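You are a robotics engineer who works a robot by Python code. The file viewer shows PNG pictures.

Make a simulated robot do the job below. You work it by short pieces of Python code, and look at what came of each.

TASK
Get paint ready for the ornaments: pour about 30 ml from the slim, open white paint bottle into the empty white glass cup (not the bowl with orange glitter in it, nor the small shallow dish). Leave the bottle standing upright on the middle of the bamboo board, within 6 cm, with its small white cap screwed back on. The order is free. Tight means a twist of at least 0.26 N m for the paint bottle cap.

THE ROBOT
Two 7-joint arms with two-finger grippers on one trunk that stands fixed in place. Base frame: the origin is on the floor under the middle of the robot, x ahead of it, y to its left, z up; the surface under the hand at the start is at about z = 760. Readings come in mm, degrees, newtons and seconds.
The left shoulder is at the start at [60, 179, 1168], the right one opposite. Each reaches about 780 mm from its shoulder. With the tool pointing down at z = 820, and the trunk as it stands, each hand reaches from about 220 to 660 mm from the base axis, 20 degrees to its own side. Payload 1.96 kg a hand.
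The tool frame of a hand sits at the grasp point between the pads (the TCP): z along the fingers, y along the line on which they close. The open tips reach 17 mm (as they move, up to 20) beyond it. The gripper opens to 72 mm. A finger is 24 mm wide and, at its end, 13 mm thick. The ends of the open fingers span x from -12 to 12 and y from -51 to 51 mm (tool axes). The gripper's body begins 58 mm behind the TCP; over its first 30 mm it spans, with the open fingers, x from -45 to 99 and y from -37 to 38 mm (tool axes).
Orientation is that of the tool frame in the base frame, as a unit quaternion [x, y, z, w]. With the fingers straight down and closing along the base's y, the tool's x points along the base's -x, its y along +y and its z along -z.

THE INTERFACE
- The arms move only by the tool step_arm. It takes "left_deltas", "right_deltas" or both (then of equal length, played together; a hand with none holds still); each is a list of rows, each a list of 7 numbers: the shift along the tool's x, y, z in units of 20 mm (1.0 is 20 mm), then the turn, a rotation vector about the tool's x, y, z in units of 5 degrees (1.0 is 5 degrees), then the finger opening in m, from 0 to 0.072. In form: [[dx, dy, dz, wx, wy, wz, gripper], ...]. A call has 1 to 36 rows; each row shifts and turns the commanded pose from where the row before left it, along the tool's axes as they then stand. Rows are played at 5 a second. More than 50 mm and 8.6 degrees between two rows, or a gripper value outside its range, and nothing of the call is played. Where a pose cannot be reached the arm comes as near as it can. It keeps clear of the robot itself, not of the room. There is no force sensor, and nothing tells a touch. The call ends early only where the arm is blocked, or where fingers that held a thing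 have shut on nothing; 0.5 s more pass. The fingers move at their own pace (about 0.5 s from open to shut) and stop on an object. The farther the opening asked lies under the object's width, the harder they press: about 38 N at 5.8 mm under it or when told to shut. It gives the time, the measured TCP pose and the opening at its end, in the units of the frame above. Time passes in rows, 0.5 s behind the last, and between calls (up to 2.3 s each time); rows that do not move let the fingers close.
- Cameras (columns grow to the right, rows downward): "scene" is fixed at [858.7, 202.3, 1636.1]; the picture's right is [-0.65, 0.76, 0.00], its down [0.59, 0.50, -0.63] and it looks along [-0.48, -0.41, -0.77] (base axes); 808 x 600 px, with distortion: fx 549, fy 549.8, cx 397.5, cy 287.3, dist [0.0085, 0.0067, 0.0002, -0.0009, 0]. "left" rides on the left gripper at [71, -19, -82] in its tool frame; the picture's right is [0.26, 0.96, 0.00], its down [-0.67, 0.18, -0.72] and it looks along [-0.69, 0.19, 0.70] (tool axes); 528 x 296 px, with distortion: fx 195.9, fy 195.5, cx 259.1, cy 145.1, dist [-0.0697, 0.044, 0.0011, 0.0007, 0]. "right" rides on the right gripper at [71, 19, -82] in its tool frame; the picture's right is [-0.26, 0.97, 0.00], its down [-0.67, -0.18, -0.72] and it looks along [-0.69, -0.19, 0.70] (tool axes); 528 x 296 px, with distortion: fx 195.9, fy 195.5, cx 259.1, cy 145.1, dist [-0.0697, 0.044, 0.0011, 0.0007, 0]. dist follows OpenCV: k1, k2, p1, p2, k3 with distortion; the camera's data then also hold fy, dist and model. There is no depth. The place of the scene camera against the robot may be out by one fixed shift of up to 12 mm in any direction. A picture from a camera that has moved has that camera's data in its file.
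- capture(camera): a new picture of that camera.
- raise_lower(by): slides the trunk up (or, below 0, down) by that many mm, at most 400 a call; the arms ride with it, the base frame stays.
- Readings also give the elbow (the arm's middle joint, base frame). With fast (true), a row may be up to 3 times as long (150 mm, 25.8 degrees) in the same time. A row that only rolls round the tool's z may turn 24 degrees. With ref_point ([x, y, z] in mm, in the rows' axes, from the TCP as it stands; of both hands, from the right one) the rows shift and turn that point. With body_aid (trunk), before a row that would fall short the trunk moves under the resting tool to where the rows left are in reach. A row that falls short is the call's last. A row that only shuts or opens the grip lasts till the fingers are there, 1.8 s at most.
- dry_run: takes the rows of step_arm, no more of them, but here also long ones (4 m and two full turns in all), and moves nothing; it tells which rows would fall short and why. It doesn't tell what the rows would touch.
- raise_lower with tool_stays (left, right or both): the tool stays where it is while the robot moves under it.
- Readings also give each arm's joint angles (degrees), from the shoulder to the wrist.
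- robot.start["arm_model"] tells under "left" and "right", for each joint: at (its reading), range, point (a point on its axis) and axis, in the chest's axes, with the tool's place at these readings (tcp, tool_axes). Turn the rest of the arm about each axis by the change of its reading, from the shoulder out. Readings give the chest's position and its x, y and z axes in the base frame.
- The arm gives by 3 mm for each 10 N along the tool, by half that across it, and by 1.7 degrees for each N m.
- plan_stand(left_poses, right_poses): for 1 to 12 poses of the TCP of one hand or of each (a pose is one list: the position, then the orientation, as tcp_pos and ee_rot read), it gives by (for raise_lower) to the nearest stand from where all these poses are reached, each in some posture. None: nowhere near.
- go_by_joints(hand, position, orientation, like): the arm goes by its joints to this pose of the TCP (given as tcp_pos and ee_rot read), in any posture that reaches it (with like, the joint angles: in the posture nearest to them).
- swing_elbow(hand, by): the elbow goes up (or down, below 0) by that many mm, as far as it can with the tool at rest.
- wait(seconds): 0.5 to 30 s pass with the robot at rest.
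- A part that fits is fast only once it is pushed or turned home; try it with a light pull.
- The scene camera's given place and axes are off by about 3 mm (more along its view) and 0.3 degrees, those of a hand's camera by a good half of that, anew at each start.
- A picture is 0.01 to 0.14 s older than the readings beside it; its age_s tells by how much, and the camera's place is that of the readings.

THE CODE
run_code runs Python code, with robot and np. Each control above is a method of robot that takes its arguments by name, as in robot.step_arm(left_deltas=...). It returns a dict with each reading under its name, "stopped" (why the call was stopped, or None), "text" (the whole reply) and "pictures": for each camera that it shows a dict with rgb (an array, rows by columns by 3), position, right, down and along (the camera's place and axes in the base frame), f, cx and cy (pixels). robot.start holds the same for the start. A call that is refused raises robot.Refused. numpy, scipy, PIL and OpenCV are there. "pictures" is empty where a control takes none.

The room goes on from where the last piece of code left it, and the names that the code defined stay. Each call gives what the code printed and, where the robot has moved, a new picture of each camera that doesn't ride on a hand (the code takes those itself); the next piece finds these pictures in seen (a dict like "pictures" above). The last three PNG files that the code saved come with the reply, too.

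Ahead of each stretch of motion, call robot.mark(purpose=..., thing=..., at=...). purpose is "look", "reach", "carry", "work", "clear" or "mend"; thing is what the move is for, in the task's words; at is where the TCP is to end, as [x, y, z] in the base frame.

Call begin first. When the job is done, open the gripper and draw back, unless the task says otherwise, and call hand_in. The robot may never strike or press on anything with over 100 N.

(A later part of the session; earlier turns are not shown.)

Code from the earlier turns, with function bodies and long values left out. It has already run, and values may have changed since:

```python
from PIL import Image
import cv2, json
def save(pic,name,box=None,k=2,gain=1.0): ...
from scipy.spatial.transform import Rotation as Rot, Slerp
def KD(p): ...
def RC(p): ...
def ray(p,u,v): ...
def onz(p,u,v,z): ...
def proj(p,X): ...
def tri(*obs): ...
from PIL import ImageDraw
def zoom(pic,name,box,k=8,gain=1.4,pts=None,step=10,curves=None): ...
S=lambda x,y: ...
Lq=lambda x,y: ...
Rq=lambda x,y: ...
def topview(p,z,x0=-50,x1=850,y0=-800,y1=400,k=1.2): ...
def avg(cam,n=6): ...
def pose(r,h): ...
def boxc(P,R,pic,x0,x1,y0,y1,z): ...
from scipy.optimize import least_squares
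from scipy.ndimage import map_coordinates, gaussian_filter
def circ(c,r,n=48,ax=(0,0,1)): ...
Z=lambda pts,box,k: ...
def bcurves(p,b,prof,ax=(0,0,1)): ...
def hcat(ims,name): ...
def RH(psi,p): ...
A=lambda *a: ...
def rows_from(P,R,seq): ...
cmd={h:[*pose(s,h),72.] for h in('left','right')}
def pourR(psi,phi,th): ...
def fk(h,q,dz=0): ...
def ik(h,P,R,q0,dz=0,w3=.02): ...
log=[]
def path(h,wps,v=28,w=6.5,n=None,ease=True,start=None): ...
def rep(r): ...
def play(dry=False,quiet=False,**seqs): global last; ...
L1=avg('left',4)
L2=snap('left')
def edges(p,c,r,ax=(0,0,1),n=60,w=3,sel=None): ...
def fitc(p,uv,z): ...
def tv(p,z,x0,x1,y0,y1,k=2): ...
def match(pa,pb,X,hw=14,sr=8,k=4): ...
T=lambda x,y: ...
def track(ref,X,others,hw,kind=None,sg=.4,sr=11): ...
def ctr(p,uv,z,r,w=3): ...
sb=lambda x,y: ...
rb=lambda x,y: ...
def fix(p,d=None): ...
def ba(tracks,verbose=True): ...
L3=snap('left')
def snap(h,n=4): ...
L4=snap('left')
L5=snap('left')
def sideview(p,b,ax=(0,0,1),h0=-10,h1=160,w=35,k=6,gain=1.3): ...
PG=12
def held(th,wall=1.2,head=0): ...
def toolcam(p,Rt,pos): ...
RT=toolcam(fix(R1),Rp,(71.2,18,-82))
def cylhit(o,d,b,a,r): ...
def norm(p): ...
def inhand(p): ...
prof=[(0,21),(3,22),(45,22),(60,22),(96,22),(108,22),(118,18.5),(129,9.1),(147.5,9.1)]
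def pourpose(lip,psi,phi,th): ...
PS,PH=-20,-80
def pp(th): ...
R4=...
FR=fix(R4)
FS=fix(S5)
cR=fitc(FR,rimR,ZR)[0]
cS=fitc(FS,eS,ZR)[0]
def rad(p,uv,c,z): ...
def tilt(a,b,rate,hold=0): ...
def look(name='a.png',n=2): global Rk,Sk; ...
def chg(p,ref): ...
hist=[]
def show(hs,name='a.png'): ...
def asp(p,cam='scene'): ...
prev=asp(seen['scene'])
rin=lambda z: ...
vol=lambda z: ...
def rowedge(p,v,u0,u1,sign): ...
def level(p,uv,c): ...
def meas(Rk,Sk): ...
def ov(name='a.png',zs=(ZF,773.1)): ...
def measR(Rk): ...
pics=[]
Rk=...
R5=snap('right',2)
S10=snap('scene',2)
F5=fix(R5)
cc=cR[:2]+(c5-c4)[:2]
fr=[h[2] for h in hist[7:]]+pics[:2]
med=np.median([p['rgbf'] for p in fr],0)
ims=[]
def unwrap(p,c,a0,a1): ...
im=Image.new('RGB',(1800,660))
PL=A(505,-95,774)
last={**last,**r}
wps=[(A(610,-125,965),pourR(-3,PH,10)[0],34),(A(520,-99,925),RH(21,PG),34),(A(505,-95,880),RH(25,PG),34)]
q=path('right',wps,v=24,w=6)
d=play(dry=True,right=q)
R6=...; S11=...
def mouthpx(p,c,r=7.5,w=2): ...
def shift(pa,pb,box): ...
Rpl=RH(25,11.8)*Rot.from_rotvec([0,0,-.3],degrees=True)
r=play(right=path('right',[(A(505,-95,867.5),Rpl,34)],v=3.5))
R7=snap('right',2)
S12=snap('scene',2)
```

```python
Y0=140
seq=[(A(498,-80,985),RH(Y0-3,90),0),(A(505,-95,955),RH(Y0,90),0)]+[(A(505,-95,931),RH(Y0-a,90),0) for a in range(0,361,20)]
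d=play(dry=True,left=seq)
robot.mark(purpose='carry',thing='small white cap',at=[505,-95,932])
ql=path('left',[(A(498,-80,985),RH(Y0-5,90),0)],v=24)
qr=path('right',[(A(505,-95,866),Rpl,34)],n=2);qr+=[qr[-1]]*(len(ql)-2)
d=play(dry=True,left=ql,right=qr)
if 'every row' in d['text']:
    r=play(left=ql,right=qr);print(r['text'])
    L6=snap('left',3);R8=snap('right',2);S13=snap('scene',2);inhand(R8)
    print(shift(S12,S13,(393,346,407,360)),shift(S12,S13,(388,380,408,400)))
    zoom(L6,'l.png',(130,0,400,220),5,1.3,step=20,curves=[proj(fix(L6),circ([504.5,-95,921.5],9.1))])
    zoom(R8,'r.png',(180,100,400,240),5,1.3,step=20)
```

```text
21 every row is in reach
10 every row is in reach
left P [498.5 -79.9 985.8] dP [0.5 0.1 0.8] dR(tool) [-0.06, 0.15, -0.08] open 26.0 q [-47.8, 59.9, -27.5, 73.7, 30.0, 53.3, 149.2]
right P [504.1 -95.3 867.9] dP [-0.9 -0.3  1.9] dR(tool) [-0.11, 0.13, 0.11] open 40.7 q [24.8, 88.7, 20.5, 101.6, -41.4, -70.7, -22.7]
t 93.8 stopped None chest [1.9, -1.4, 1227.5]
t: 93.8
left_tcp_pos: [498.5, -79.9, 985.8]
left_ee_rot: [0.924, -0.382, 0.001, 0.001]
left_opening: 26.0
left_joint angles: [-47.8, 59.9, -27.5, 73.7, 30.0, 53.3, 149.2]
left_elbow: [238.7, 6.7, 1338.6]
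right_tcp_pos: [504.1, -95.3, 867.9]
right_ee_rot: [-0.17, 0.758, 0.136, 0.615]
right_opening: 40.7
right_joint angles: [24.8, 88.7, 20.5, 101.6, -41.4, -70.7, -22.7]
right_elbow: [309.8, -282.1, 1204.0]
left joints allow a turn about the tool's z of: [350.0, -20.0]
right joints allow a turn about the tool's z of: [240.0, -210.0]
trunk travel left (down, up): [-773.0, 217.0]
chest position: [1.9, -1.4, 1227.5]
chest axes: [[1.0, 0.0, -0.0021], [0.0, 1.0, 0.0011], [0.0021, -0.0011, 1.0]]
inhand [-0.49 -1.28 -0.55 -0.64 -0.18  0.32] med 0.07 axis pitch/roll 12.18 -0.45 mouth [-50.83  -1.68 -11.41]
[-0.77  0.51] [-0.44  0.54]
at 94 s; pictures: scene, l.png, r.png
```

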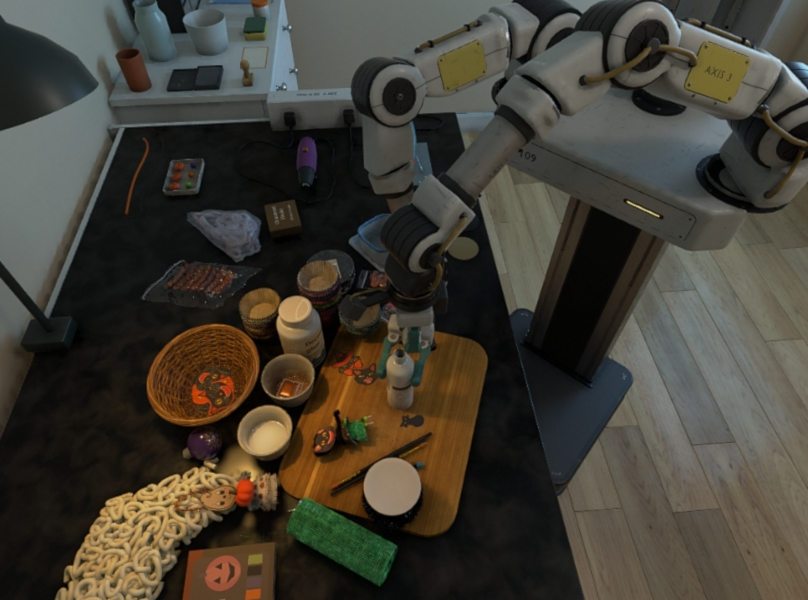

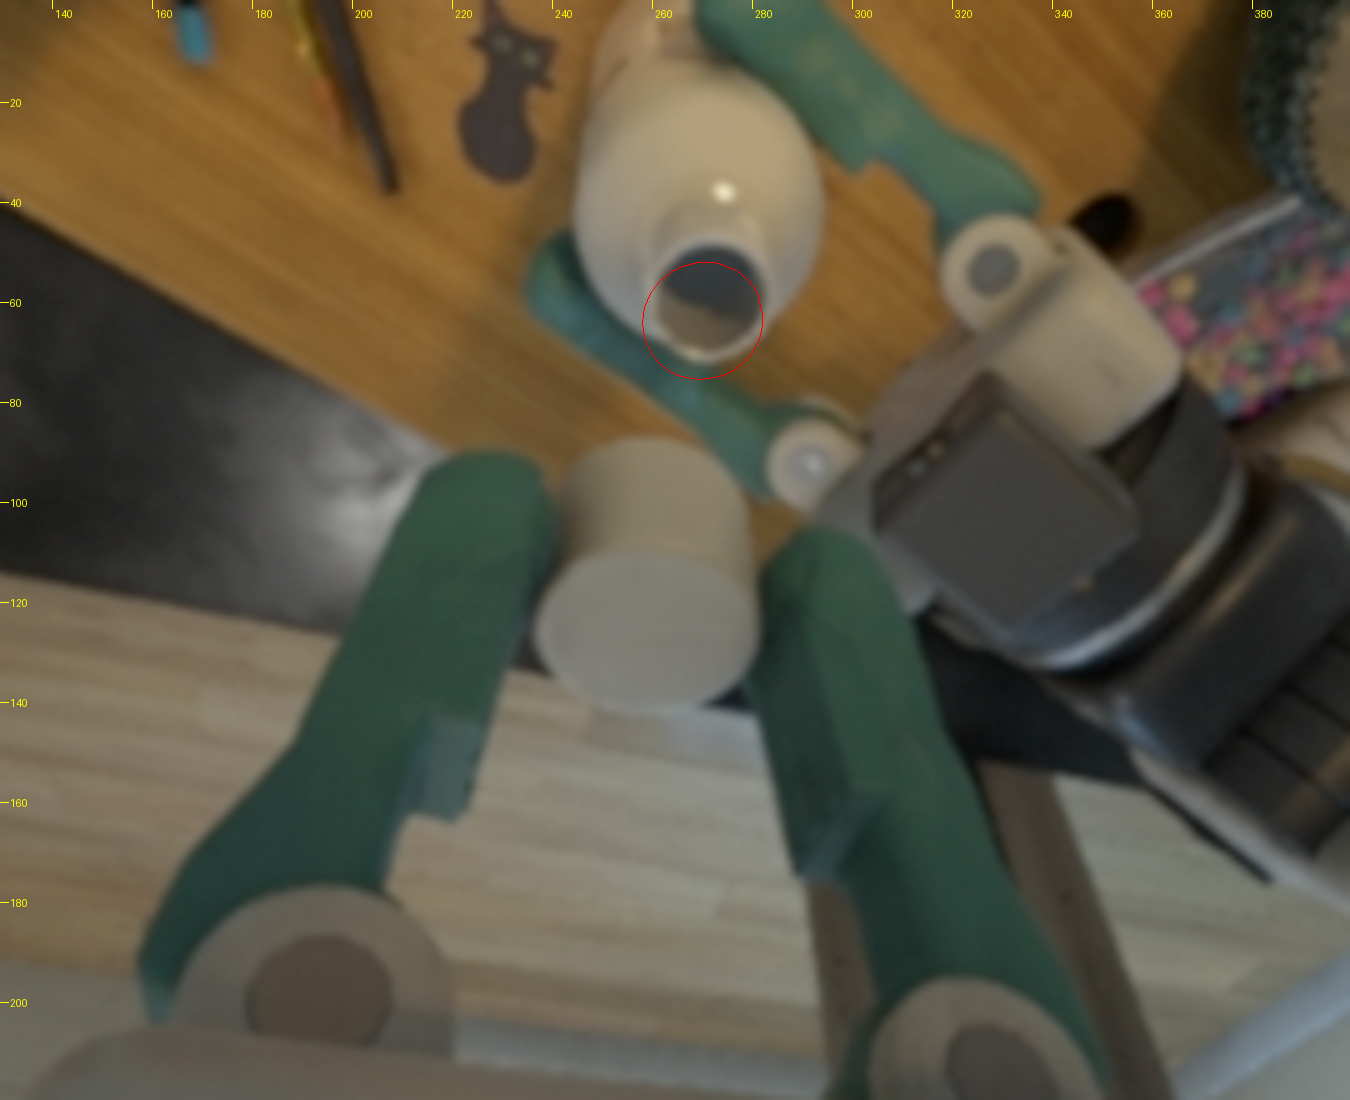

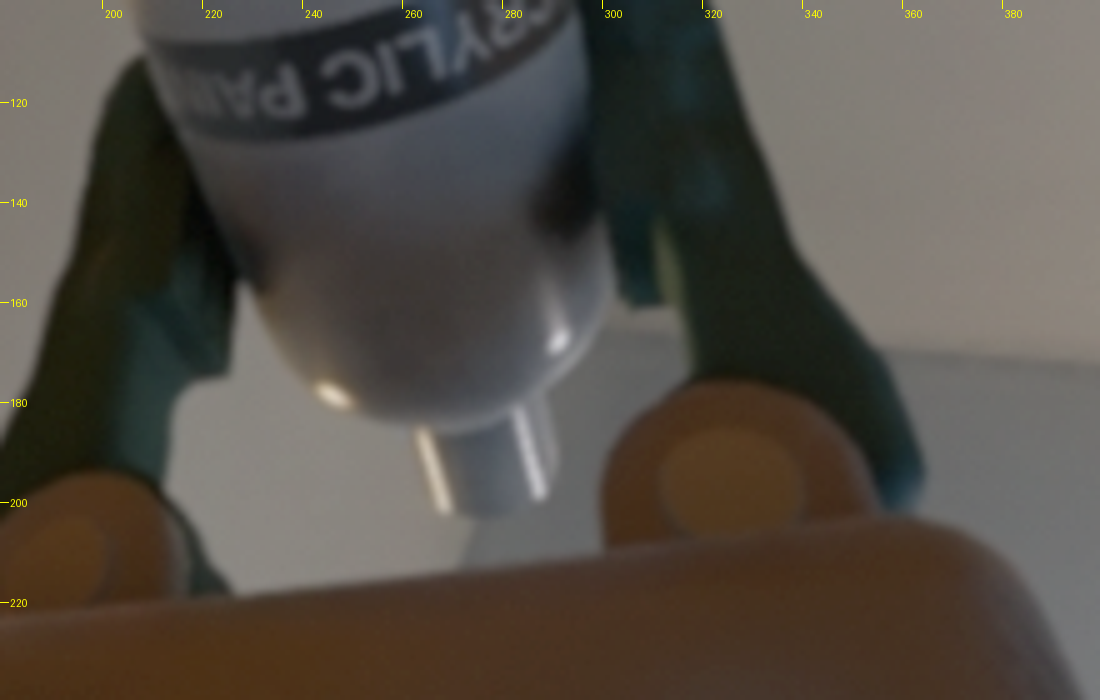

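```python
F6=fix(L6);F13=fix(S13)
uL,aL,_=mouthpx(F6,onz(F6,271.3,59,922),7.8,1.5);uS,aS,_=mouthpx(F13,onz(F13,399.3,353,922),7.5,1.3);print(uL,aL,uS,aS)
print('mouth',tri((F6,*uL),(F13,*uS)))
for X_,hw in((A(514.4,-47.7,774.4),11),(A(531.5,-63,774.5),11),(A(521.3,-15.9,777),8)):
    u,m,d=match(FS,F6,X_,hw,8);print(m,d,tri((FS,*proj(FS,X_)[0]),(F6,*u)))
hcat([zoom(L6,None,(240,5,300,85),11,1.2,curves=[proj(F6,circ([*aL[:2],922],aL[2]))]),zoom(S13,None,(370,335,430,415),11,1.2,curves=[proj(F13,circ([*aS[:2],922],aS[2]))])],'a.png')
zoom(L6,'l.png',(0,0,528,296),3,1.2,step=50)
for (r_,c_) in log[5:]:
    print(r_['t'],np.array(r_['right_tcp_pos'])-c_['right'][0],np.array(r_['left_tcp_pos'])-c_['left'][0])
```

```text
[271.56  59.28] [507.42 -97.77   8.13] [399.52 352.93] [505.24 -95.98   7.97]
mouth (array([505.17, -97.11, 919.25]), [np.float64(1.1), np.float64(1.1)])
0.9656146 [ 2.5  -1.25  0.  ] (array([515.59, -48.23, 774.03]), [np.float64(1.3), np.float64(1.3)])
0.6420327 [0.25 0.   0.  ] (array([531.67, -62.96, 774.64]), [np.float64(0.1), np.float64(0.1)])
0.9459724 [ 2.  -1.5  0. ] (array([522.07, -16.49, 775.98]), [np.float64(1.1), np.float64(1.1)])
15.0 [-0.  -0.3 -1. ] [-0.8  0.5  2.1]
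16.3 [ 0.2 -0.3 -0.9] [-0.8  0.5  2.1]
23.2 [ 0.15 -0.32  0.32] [-0.6  0.8  2. ]
27.2 [ 0.66 -0.58 -0.41] [-0.6  0.7  2. ]
34.6 [0.31 0.14 1.19] [-0.6  0.7  2. ]
40.8 [ 0.61 -0.07 -0.94] [-0.6  0.6  2. ]
43.2 [-0.3  -0.54  0.75] [-0.6  0.7  2. ]
45.6 [ 0.49 -0.38  1.37] [-0.6  0.7  2. ]
48.0 [ 0.38  0.92 -0.38] [-0.6  0.7  2. ]
51.4 [0.45 0.35 0.78] [-0.6  0.7  2. ]
52.4 [0.02 0.02 0.5 ] [-0.7  0.6  2. ]
53.3 [-0.31  0.62 -0.15] [-0.7  0.6  2. ]
54.2 [ 0.45 -0.64 -0.9 ] [-0.6  0.7  2. ]
73.5 [1.53 0.66 0.27] [-0.6  0.6  2. ]
77.4 [ 1.36  0.12 -1.11] [-0.6  0.7  2. ]
81.0 [0.55 1.18 1.22] [-0.7  0.9  2. ]
90.1 [-1.   1.1  2.8] [0.6 1.  1.4]
91.6 [-0.2  1.   0.4] [0.6 1.  1.4]
93.8 [-0.9 -0.3  1.9] [0.5 0.1 0.8]
at 94 s; pictures: a.png, l.png
```

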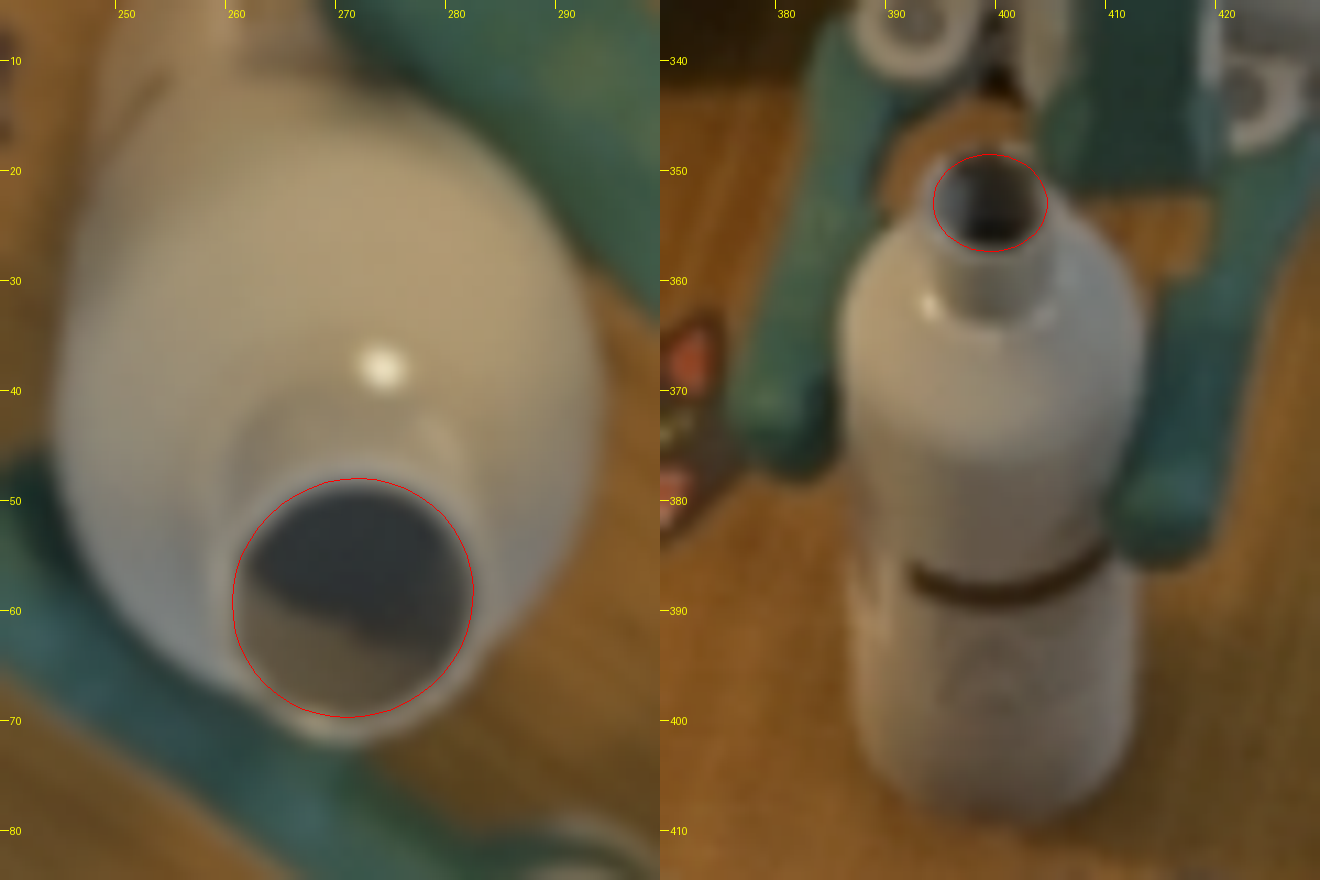

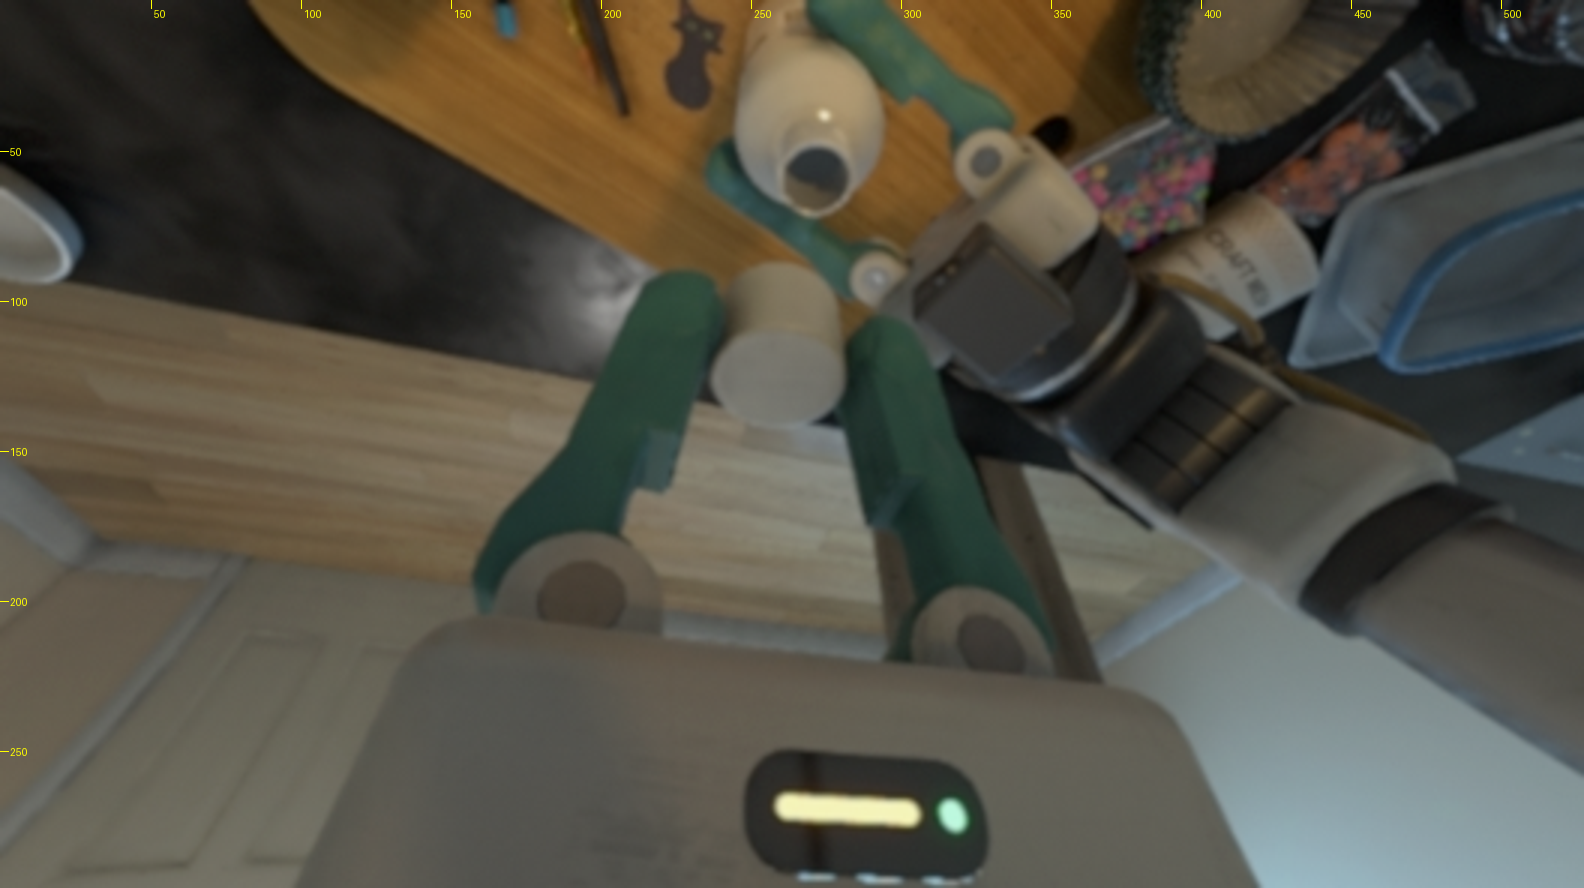

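```python
Ls=[L1,L2,L3,L5,L6]
L1['cmd']=[A(428,-102,890),RH(42,90),54]
cs_=np.array([p['cmd'][1].inv().apply(fix(p)['position']-p['cmd'][0]) for p in Ls]);print(cs_)
Mm=Rot.from_matrix([p['cmd'][1].inv().as_matrix()@RC(fix(p)) for p in Ls]).mean().as_matrix()
LT=dict(L6);LT['right'],LT['down'],LT['along']=Mm.T;LT['position']=A(71,-19,-82.3)
def kin(p,T):
    P,R=p['cmd'][:2];q=dict(p);q['position']=P+R.apply(T['position']);q['right'],q['down'],q['along']=(R.as_matrix()@RC(T)).T;return q
K4=kin(L4,LT);u4,a4,_=mouthpx(K4,onz(K4,258.7,125,794.5),12.8,2);print('cap top',u4,a4,L4['cmd'][1].inv().apply(A(*a4[:2],794.5)-L4['cmd'][0]))
K6=kin(L6,LT);u6,a6_,_=mouthpx(K6,onz(K6,258.7,125,981.5),12.8,2);print('cap top now',u6,a6_,L6['cmd'][1].inv().apply(A(*a6_[:2],981.5)-L6['cmd'][0]))
for z in(918,919.5,921):print(z,onz(K6,*uL,z))
capT=L4['cmd'][1].inv().apply(A(*a4[:2],794.5)-L4['cmd'][0]);capT[2]=0
M=onz(K6,*uL,919.5);Y0=143
H=M-RH(Y0,90).apply(capT);H[2]=953;print(H)
r=play(left=path('left',[(H+A(0,0,8),RH(Y0-1,90),0),(H,RH(Y0,90),0)],v=9))
L7=snap('left',3);R9=snap('right',3);S14=snap('scene',3);K7=kin(L7,LT)
Bk=M-A(0,0,147.5)
pr=[(108,22),(113,21),(129,9.1),(147.5,9.5)]
hcat([zoom(L6,None,(215,0,315,110),8,1.3,curves=bcurves(K6,Bk,pr)),zoom(L7,None,(205,25,305,150),8,1.3,curves=bcurves(K7,Bk,pr))],'l.png')
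zoom(R9,'r.png',(230,155,330,230),10,1.4,step=20)
zoom(S14,'a.png',(365,315,435,415),10,1.4)
```

```text
[[ 71.86 -18.96 -83.33]
 [ 72.35 -19.45 -83.74]
 [ 71.09 -18.03 -82.43]
 [ 73.13 -17.96 -83.93]
 [ 72.87 -18.83 -82.84]]
cap top [259.05 126.32] [ 430.89 -107.75   12.59] [0.96 0.16 3.5 ]
cap top now [258.9  127.12] [498.09 -80.42  12.44] [0.36 0.23 3.5 ]
918 [505.18 -95.57 918.  ]
919.5 [505.74 -95.78 919.5 ]
921 [506.31 -95.99 921.  ]
[505.07 -95.08 953.  ]
left P [505.9 -95.4 954.8] dP [ 0.83 -0.32  1.8 ] dR(tool) [-0.18, 0.18, -0.17] open 26.0 q [-47.5, 67.1, -27.7, 66.3, 32.3, 53.6, 158.7]
right P [504.1 -95.3 867.9] dP [-0.9 -0.3  1.9] dR(tool) [-0.02, 0.15, 0.04] open 40.7 q [24.8, 88.7, 20.5, 101.7, -41.4, -70.7, -22.7]
t 95.3 stopped None chest [1.9, -1.3, 1227.4]
at 95 s; pictures: scene, l.png, r.png, a.png
```

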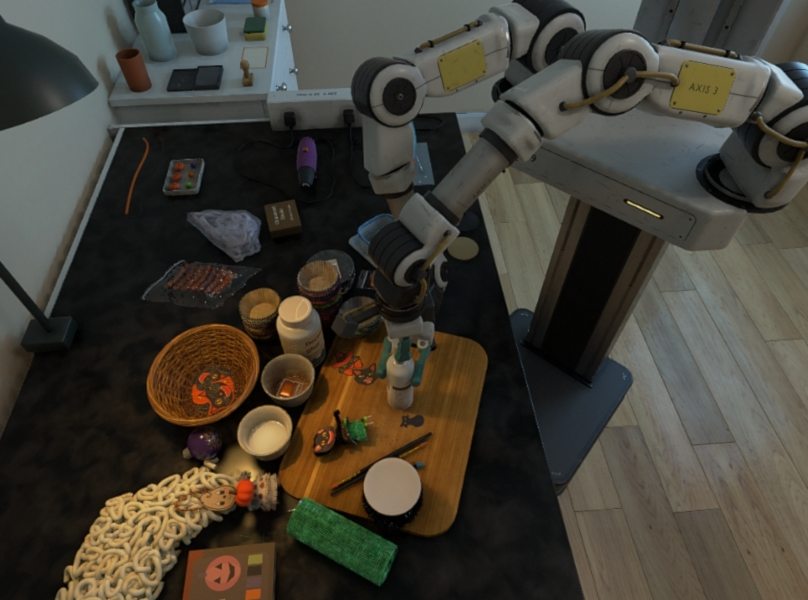

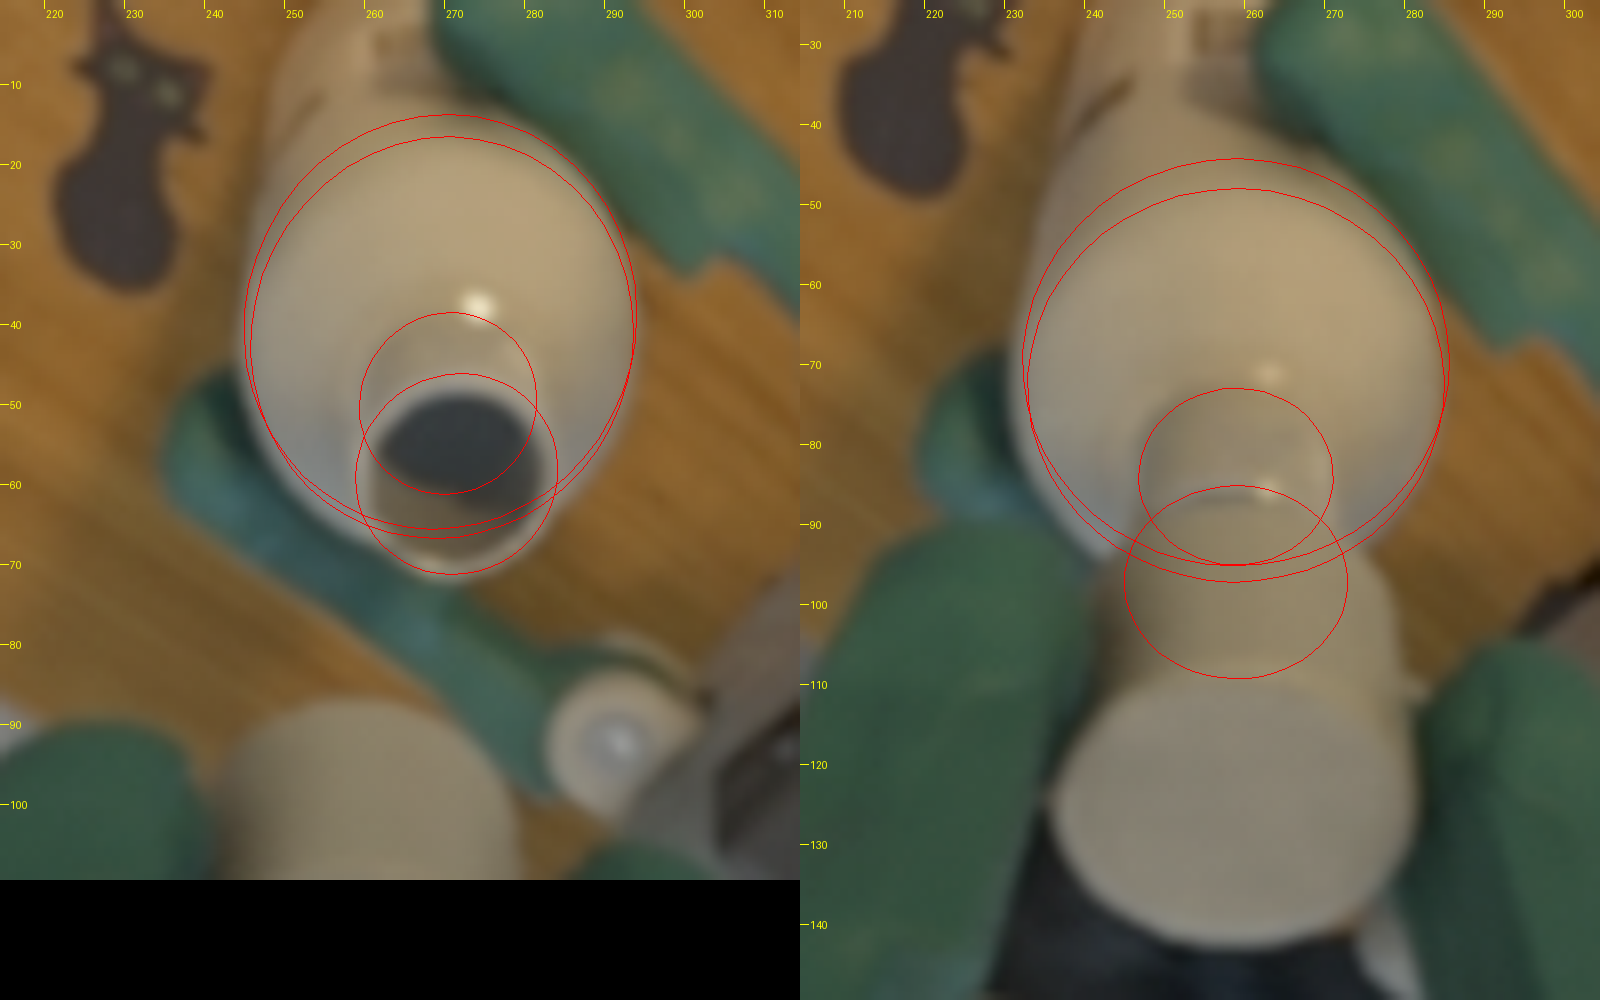

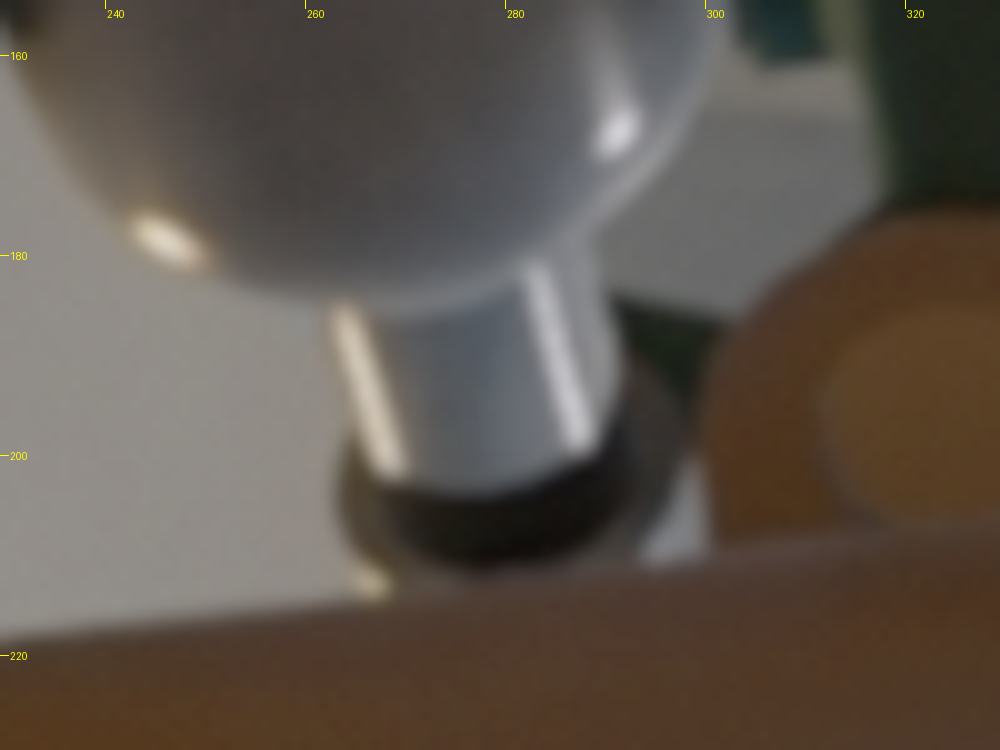

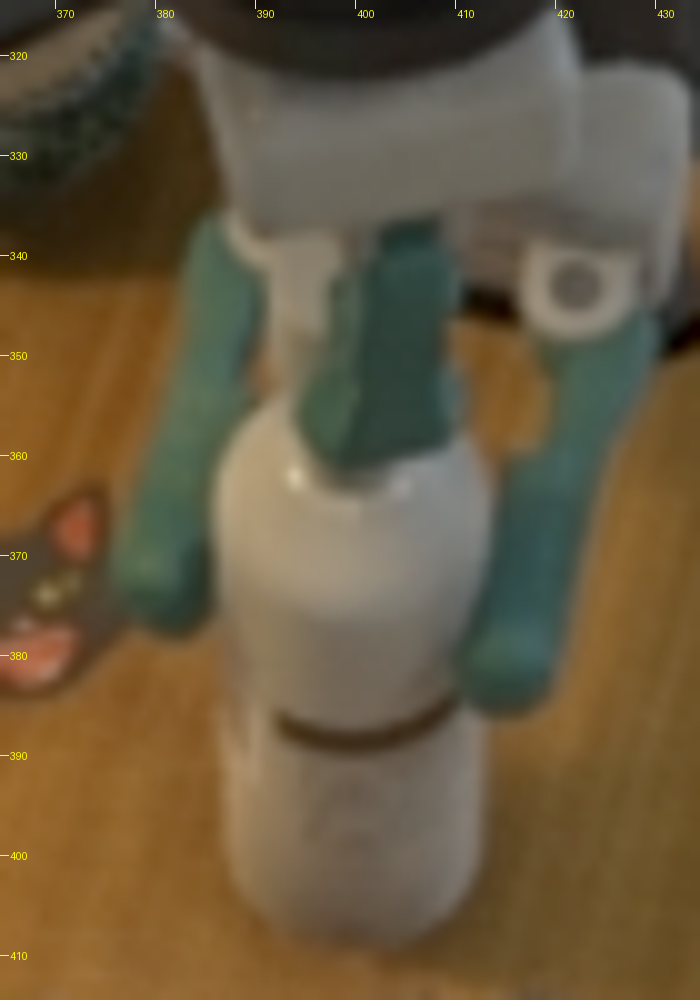

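```python
K9=kin(R9,RT);Pr,Rr_=cmd['right'][:2];b9,a9=inhand(R9);Mr=Pr+Rr_.apply(b9+147.5*a9);print(Mr)
neck=Z([(362,440),(385,478),(430,494),(480,495),(540,484),(590,452),(615,410),(622,370)],(230,155),10)
cin=Z([(372,495),(390,535),(430,558),(490,567),(550,555),(600,522),(630,475),(635,430)],(230,155),10)
cout=Z([(352,430),(336,490),(345,550),(375,592),(645,540),(680,480),(690,420),(670,365)],(230,155),10)
an,_=fitc(K9,neck,Mr[2]);print('neck',an)
for g in(6,8,10,12): print(g,fitc(K9,cin,Mr[2]+g)[0]-A(*an[:2],0),fitc(K9,cout,Mr[2]+g)[0]-A(*an[:2],0))
# left camera: bottle features between the two views
for uv,z,hw in(((291.3,92.3),895,8),((328.3,53.3),895,8),((229,27),774,11)):
    X_=onz(K6,*uv,z)
    try:
        u,m,d=match(K6,K7,X_,hw,6);print(m,d,tri((K6,*uv),(K7,*u)))
    except Exception as e:print(e)
def sil(p,K,vs,u0,u1):
    out=[]
    for v in vs:
        for lo,hi in((u0-4,u0+4),(u1-4,u1+4)):
            us=np.arange(lo,hi,.1);g=np.stack([map_coordinates(p['rgbf'][...,k],[np.full_like(us,v),us],order=3,prefilter=False) for k in range(3)],1);out.append(us[np.linalg.norm(np.gradient(g,axis=0),axis=1).argmax()])
    return np.array(out).reshape(-1,2)
print(sil(L6,K6,(36,40,44),244,294),proj(K6,Bk+A(0,0,110)));print(sil(L7,K7,(66,70,74),231,285),proj(K7,Bk+A(0,0,110)))
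hcat([sideview(K9,A(*an[:2],Mr[2]-147.5),h0=110,h1=190,k=9),sideview(K7,Bk,h0=110,h1=190,k=9)],'a.png')
```

```text
inhand [-0.49 -1.31 -0.57 -0.58 -0.2   0.34] med 0.07 axis pitch/roll 12.2 -0.45 mouth [-50.83  -1.71 -11.45]
[504.87 -96.65 918.11]
neck [506.04 -95.63   9.65]
6 [-0.73 -0.62  9.83] [-1.25 -0.14 13.06]
8 [ 0.96 -0.21 10.01] [ 0.43  0.29 13.3 ]
10 [ 2.64  0.2  10.18] [ 2.11  0.71 13.53]
12 [ 4.33  0.61 10.36] [ 3.8   1.14 13.77]
0.5595461 [3. 6. 0.] (array([462.77, -92.24, 900.43]), [np.float64(3.3), np.float64(3.3)])
0.9896703 [2.25 0.5  0.  ] (array([ 471.4 , -138.42,  883.17]), [np.float64(0.4), np.float64(0.4)])
0.99602616 [0.5  0.75 0.  ] (array([518.61, -45.65, 775.37]), [np.float64(0.4), np.float64(0.4)])
[[245.3 293.6]
 [244.6 294.4]
 [244.6 293.9]] [[269.58  42.65]]
[[231.6 283.7]
 [231.  284.5]
 [230.8 284.5]] [[258.98  73.17]]
at 95 s; pictures: a.png
```

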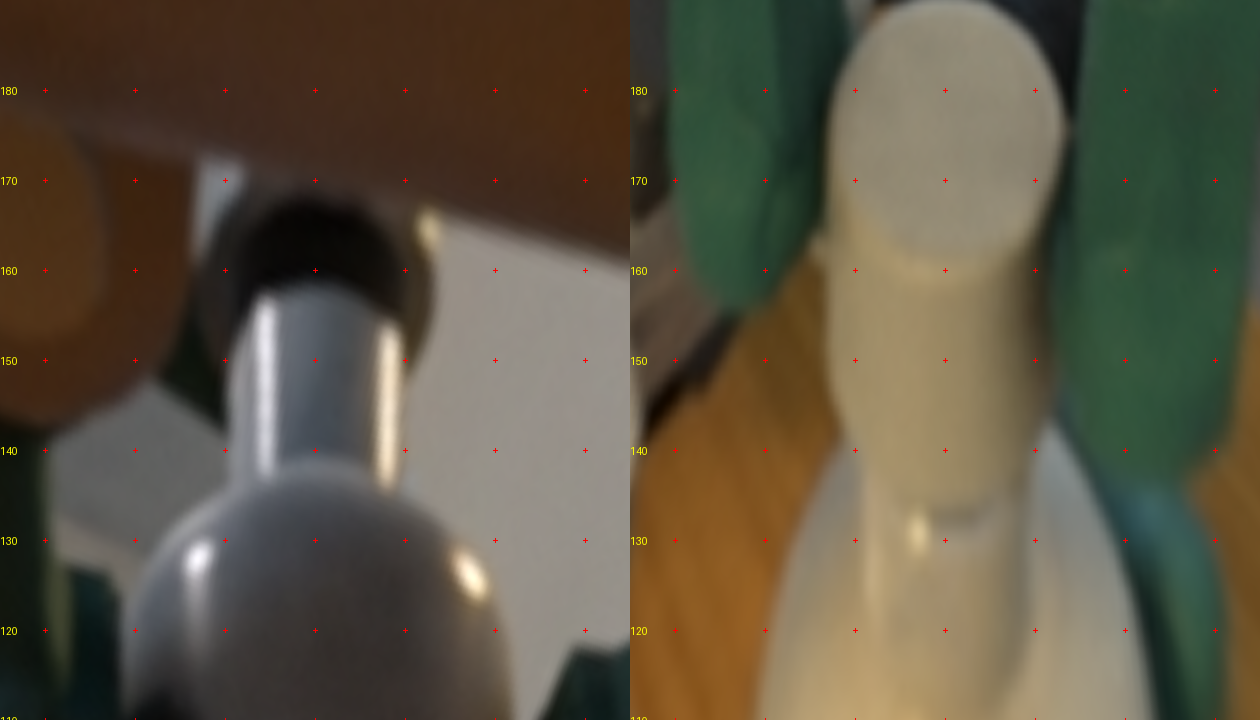

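```python
H=H+A(.5,.3,0)
Xd=onz(K7,*match(K6,K7,onz(K6,328.3,53.3,884),8,6)[0],884);Xc=A(518.6,-45.6,775)
def descent(p):
    K=kin(p,LT);u,m,d=match(K7,K,Xd,8,6,k=8);u2,m2,d2=match(K7,K,Xc,11,6,k=8)
    def f(x):
        q=dict(K);q['position']=K['position']+A(0,0,x[0]);return np.r_[proj(q,Xd)[0]-u,proj(q,Xc)[0]-u2]
    o=least_squares(f,[0.]);print('z cmd',p['cmd'][0][2],'lag',o.x,'res',o.fun,round(float(m),2),'cap shift',shift(L7,p,(236,108,283,138)));return o.x[0]
for z in(941,936,932.5):
    r=play(left=path('left',[(A(*H[:2],z),RH(Y0,90),0)],v=4),quiet=True);print(np.array(r['left_tcp_pos'])-cmd['left'][0],r['left_joint angles'],r['stopped'])
    L8=snap('left',2);lag=descent(L8)
    if lag>1.2 or r['stopped']:break
R10=snap('right',2);inhand(R10)
hcat([sideview(kin(R10,RT),A(*an[:2],Mr[2]-147.5),h0=110,h1=190,k=9),zoom(L8,None,(205,50,335,170),6,1.3)],'a.png')
```

```text
[ 0.13 -0.02 -0.4 ] [-47.0, 68.9, -27.2, 65.2, 32.7, 52.7, 158.6] None
z cmd 941.0 lag [-0.9] res [-0.02  0.04 -0.38 -0.25] 0.99 cap shift [-0.02  0.06]
[ 0.23 -0.42  1.8 ] [-46.8, 69.5, -27.0, 65.0, 32.8, 52.3, 158.4] None
z cmd 936.0 lag [-0.29] res [-0.89  0.24 -0.81 -0.07] 0.99 cap shift [-0.08  0.15]
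[-0.47 -0.62  1.4 ] [-46.8, 70.0, -26.9, 64.8, 32.9, 52.0, 158.5] None
z cmd 932.5 lag [-0.39] res [-0.58  0.11 -0.54  0.08] 0.99 cap shift [-0.2  0.5]
inhand [-0.52 -1.27 -0.53 -0.68 -0.13  0.25] med 0.06 axis pitch/roll 12.13 -0.38 mouth [-50.87  -1.62 -11.35]
at 98 s; pictures: scene, a.png
```

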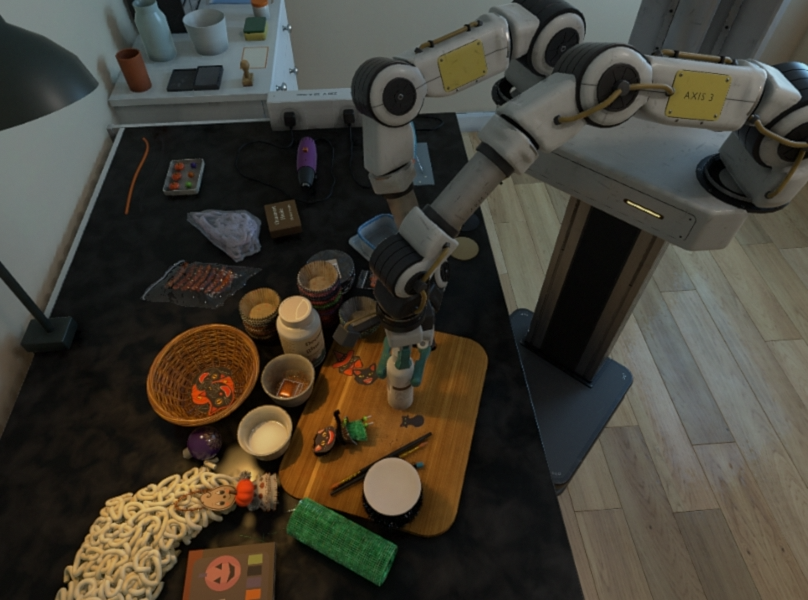

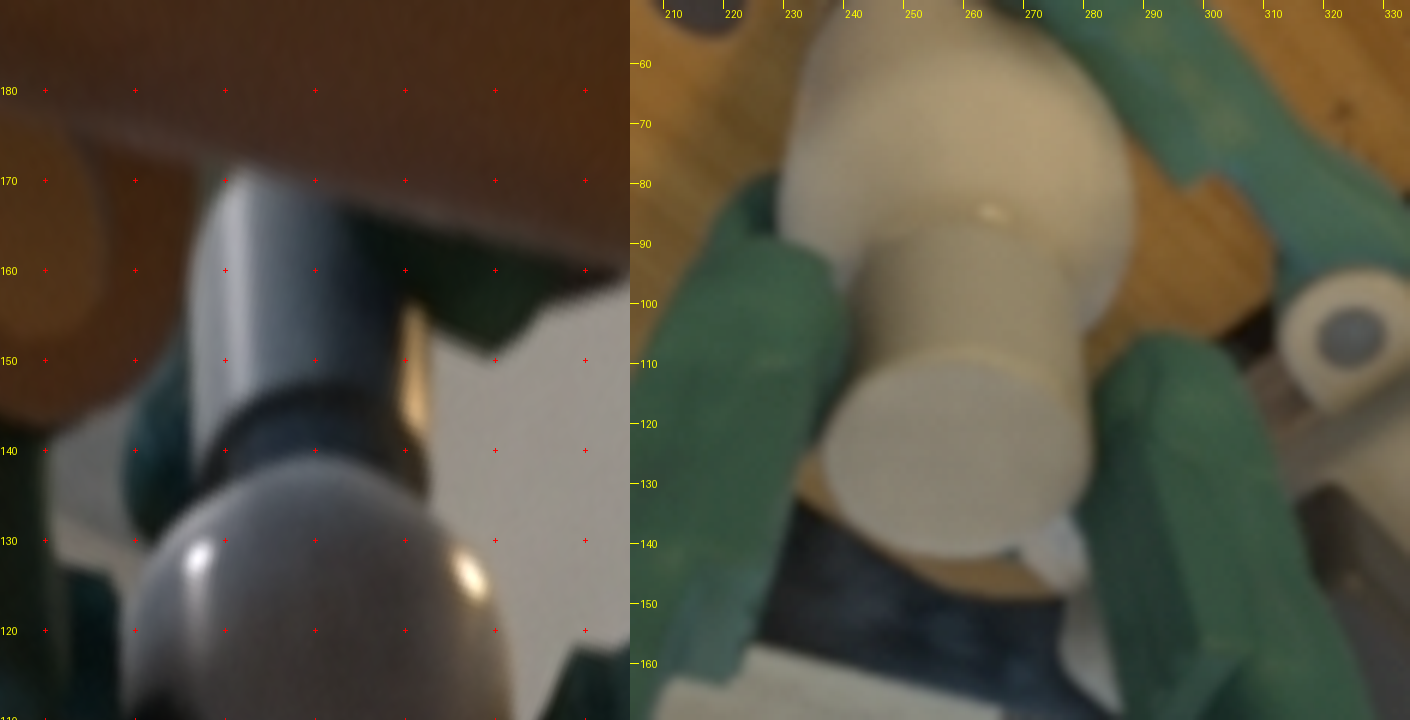

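```python
def capheight(p):
    K=kin(p,RT);e=K['position'][:2]-an[:2];e/=np.linalg.norm(e);hs=np.arange(124,140,.05);out=[]
    for a in(-35,-25,-15):
        ee=Rot.from_rotvec([0,0,a],degrees=True).apply([*e,0]);uv=proj(K,A(*an[:2],Mr[2]-147.5)+13.1*ee+np.outer(hs,[0,0,1]))
        g=map_coordinates(p['rgbf'].mean(2),[uv[:,1],uv[:,0]],order=3,prefilter=False);out.append(hs[np.gradient(g).argmax()])
    return np.array(out)
print(capheight(R10))
r=play(left=path('left',[(A(*H[:2],930),RH(Y0,90),0)],v=2),quiet=True);print(np.array(r['left_tcp_pos'])-cmd['left'][0],r['left_joint angles'],r['stopped'])
L9=snap('left',2);descent(L9);R11=snap('right',2);inhand(R11);print(capheight(R11))
hcat([sideview(kin(R11,RT),A(*an[:2],Mr[2]-147.5),h0=110,h1=190,k=9),zoom(L9,None,(205,50,335,170),6,1.3)],'a.png')
print(r['text'])
```

```text
[133.65 133.45 133.45]
[1.33 0.48 2.6 ] [-46.7, 70.5, -26.9, 64.1, 32.8, 52.3, 158.7] None
z cmd 930.0 lag [0.08] res [-0.37 -0.08 -0.65  0.27] 0.99 cap shift [-0.22  0.46]
inhand [-0.55 -1.25 -0.5  -0.75 -0.12  0.15] med 0.06 axis pitch/roll 12.12 -0.31 mouth [-50.9   -1.52 -11.31]
[131.85 131.55 131.75]
t: 98.6
left_tcp_pos: [506.9, -94.3, 932.6]
left_ee_rot: [0.949, -0.316, 0.0, 0.0]
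left_opening: 26.0
left_joint angles: [-46.7, 70.5, -26.9, 64.1, 32.8, 52.3, 158.7]
left_elbow: [252.8, -3.7, 1292.3]
right_tcp_pos: [504.0, -95.1, 867.8]
right_ee_rot: [-0.171, 0.758, 0.135, 0.615]
right_opening: 40.7
right_joint angles: [24.7, 88.6, 20.5, 101.7, -41.3, -70.7, -22.8]
right_elbow: [309.8, -282.1, 1204.0]
left joints allow a turn about the tool's z of: [360.0, -10.0]
trunk travel left (down, up): [-773.0, 217.0]
chest position: [2.0, -1.4, 1227.4]
chest axes: [[1.0, 0.0, -0.0021], [0.0, 1.0, 0.001], [0.0021, -0.001, 1.0]]
at 99 s; pictures: scene, a.png
```

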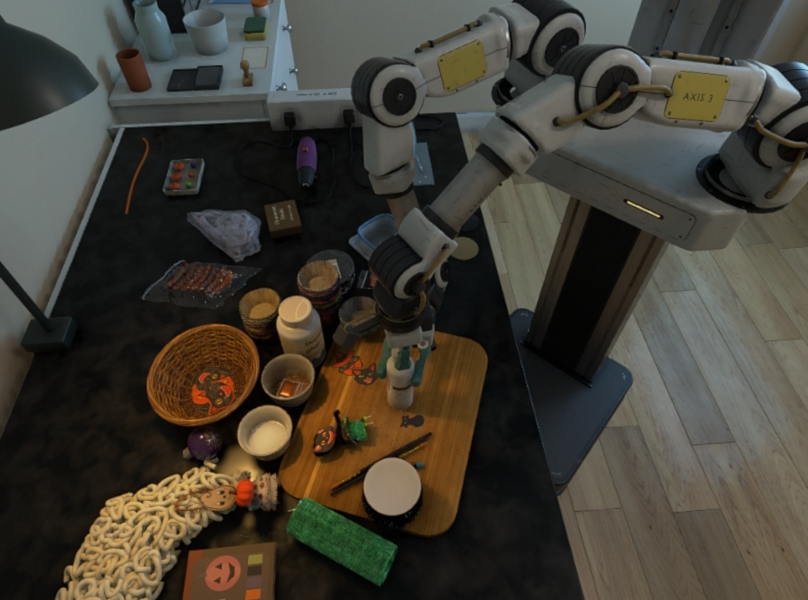

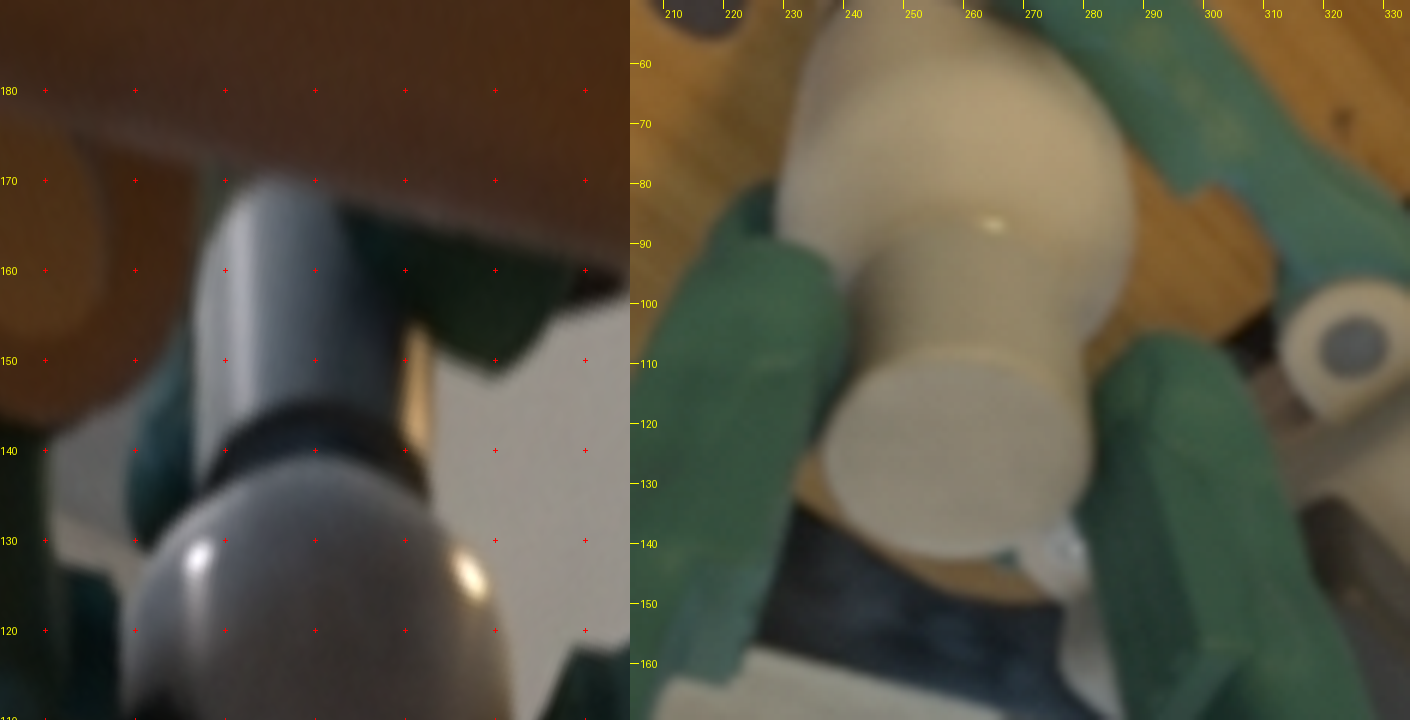

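```python
capT=A(.5,.2,0);AX=A(*H[:2],0)+RH(Y0,90).apply(capT)
def tw(a):
    R=RH(Y0-a,90);P=AX-R.apply(capT);P[2]=930-min(a/20,1)*.8-2.5*a/360;return (P,R,0)
def turn(a,b,st=8.2): return [tw(x) for x in np.linspace(a,b,int(np.ceil((b-a)/st))+1)[1:]]
d=play(dry=True,left=[tw(a) for a in range(15,361,15)])
robot.mark(purpose='work',thing='screw the small white cap onto the paint bottle',at=tw(300)[0].round().tolist())
bgb=[(135,35,168,64),(10,55,110,100),(128,9,160,30)]
def check():
    global Rk,Lk
    Rk=snap('right',2);Lk=snap('left',2);inhand(Rk);o=[]
    for b in bgb:
        try:o.append(shift(R11,Rk,b))
        except Exception:o.append(None)
    print('cap h',capheight(Rk),'bg',o)
    hcat([sideview(kin(Rk,RT),A(*an[:2],Mr[2]-147.5),h0=110,h1=190,k=9),zoom(Lk,None,(195,50,325,170),6,1.3)],'a.png');return o
if 'every row' in d['text']:
    r=play(left=turn(0,180));ANG=180;check()
    hcat([zoom(R11,None,(0,0,400,230),2,1.3,step=50),zoom(Rk,None,(0,0,400,230),2,1.3,step=50)],'r.png')
```

```text
24 every row is in reach
left P [506.9 -95.2 931. ] dP [0.77 0.5  3.05] dR(tool) [0.15, 0.07, 0.34] open 26.0 q [-27.7, 67.9, 6.6, 63.4, -8.0, 49.1, -1.9]
right P [504.4 -95.  867.3] dP [-0.6  0.   1.3] dR(tool) [-0.06, 0.24, 0.39] open 40.7 q [24.8, 88.7, 20.5, 101.4, -41.3, -70.4, -22.3]
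t 103.5 stopped None chest [2.1, -1.2, 1226.6]
inhand [-0.56 -1.27 -0.54 -0.73 -0.1   0.13] med 0.07 axis pitch/roll 12.1 -0.28 mouth [-50.92  -1.52 -11.33]
cap h [129.8  129.65 129.5 ] bg [array([0.77, 0.5 ]), array([1.32, 1.19]), array([0.58, 0.74])]
at 103 s; pictures: scene, a.png, r.png
```

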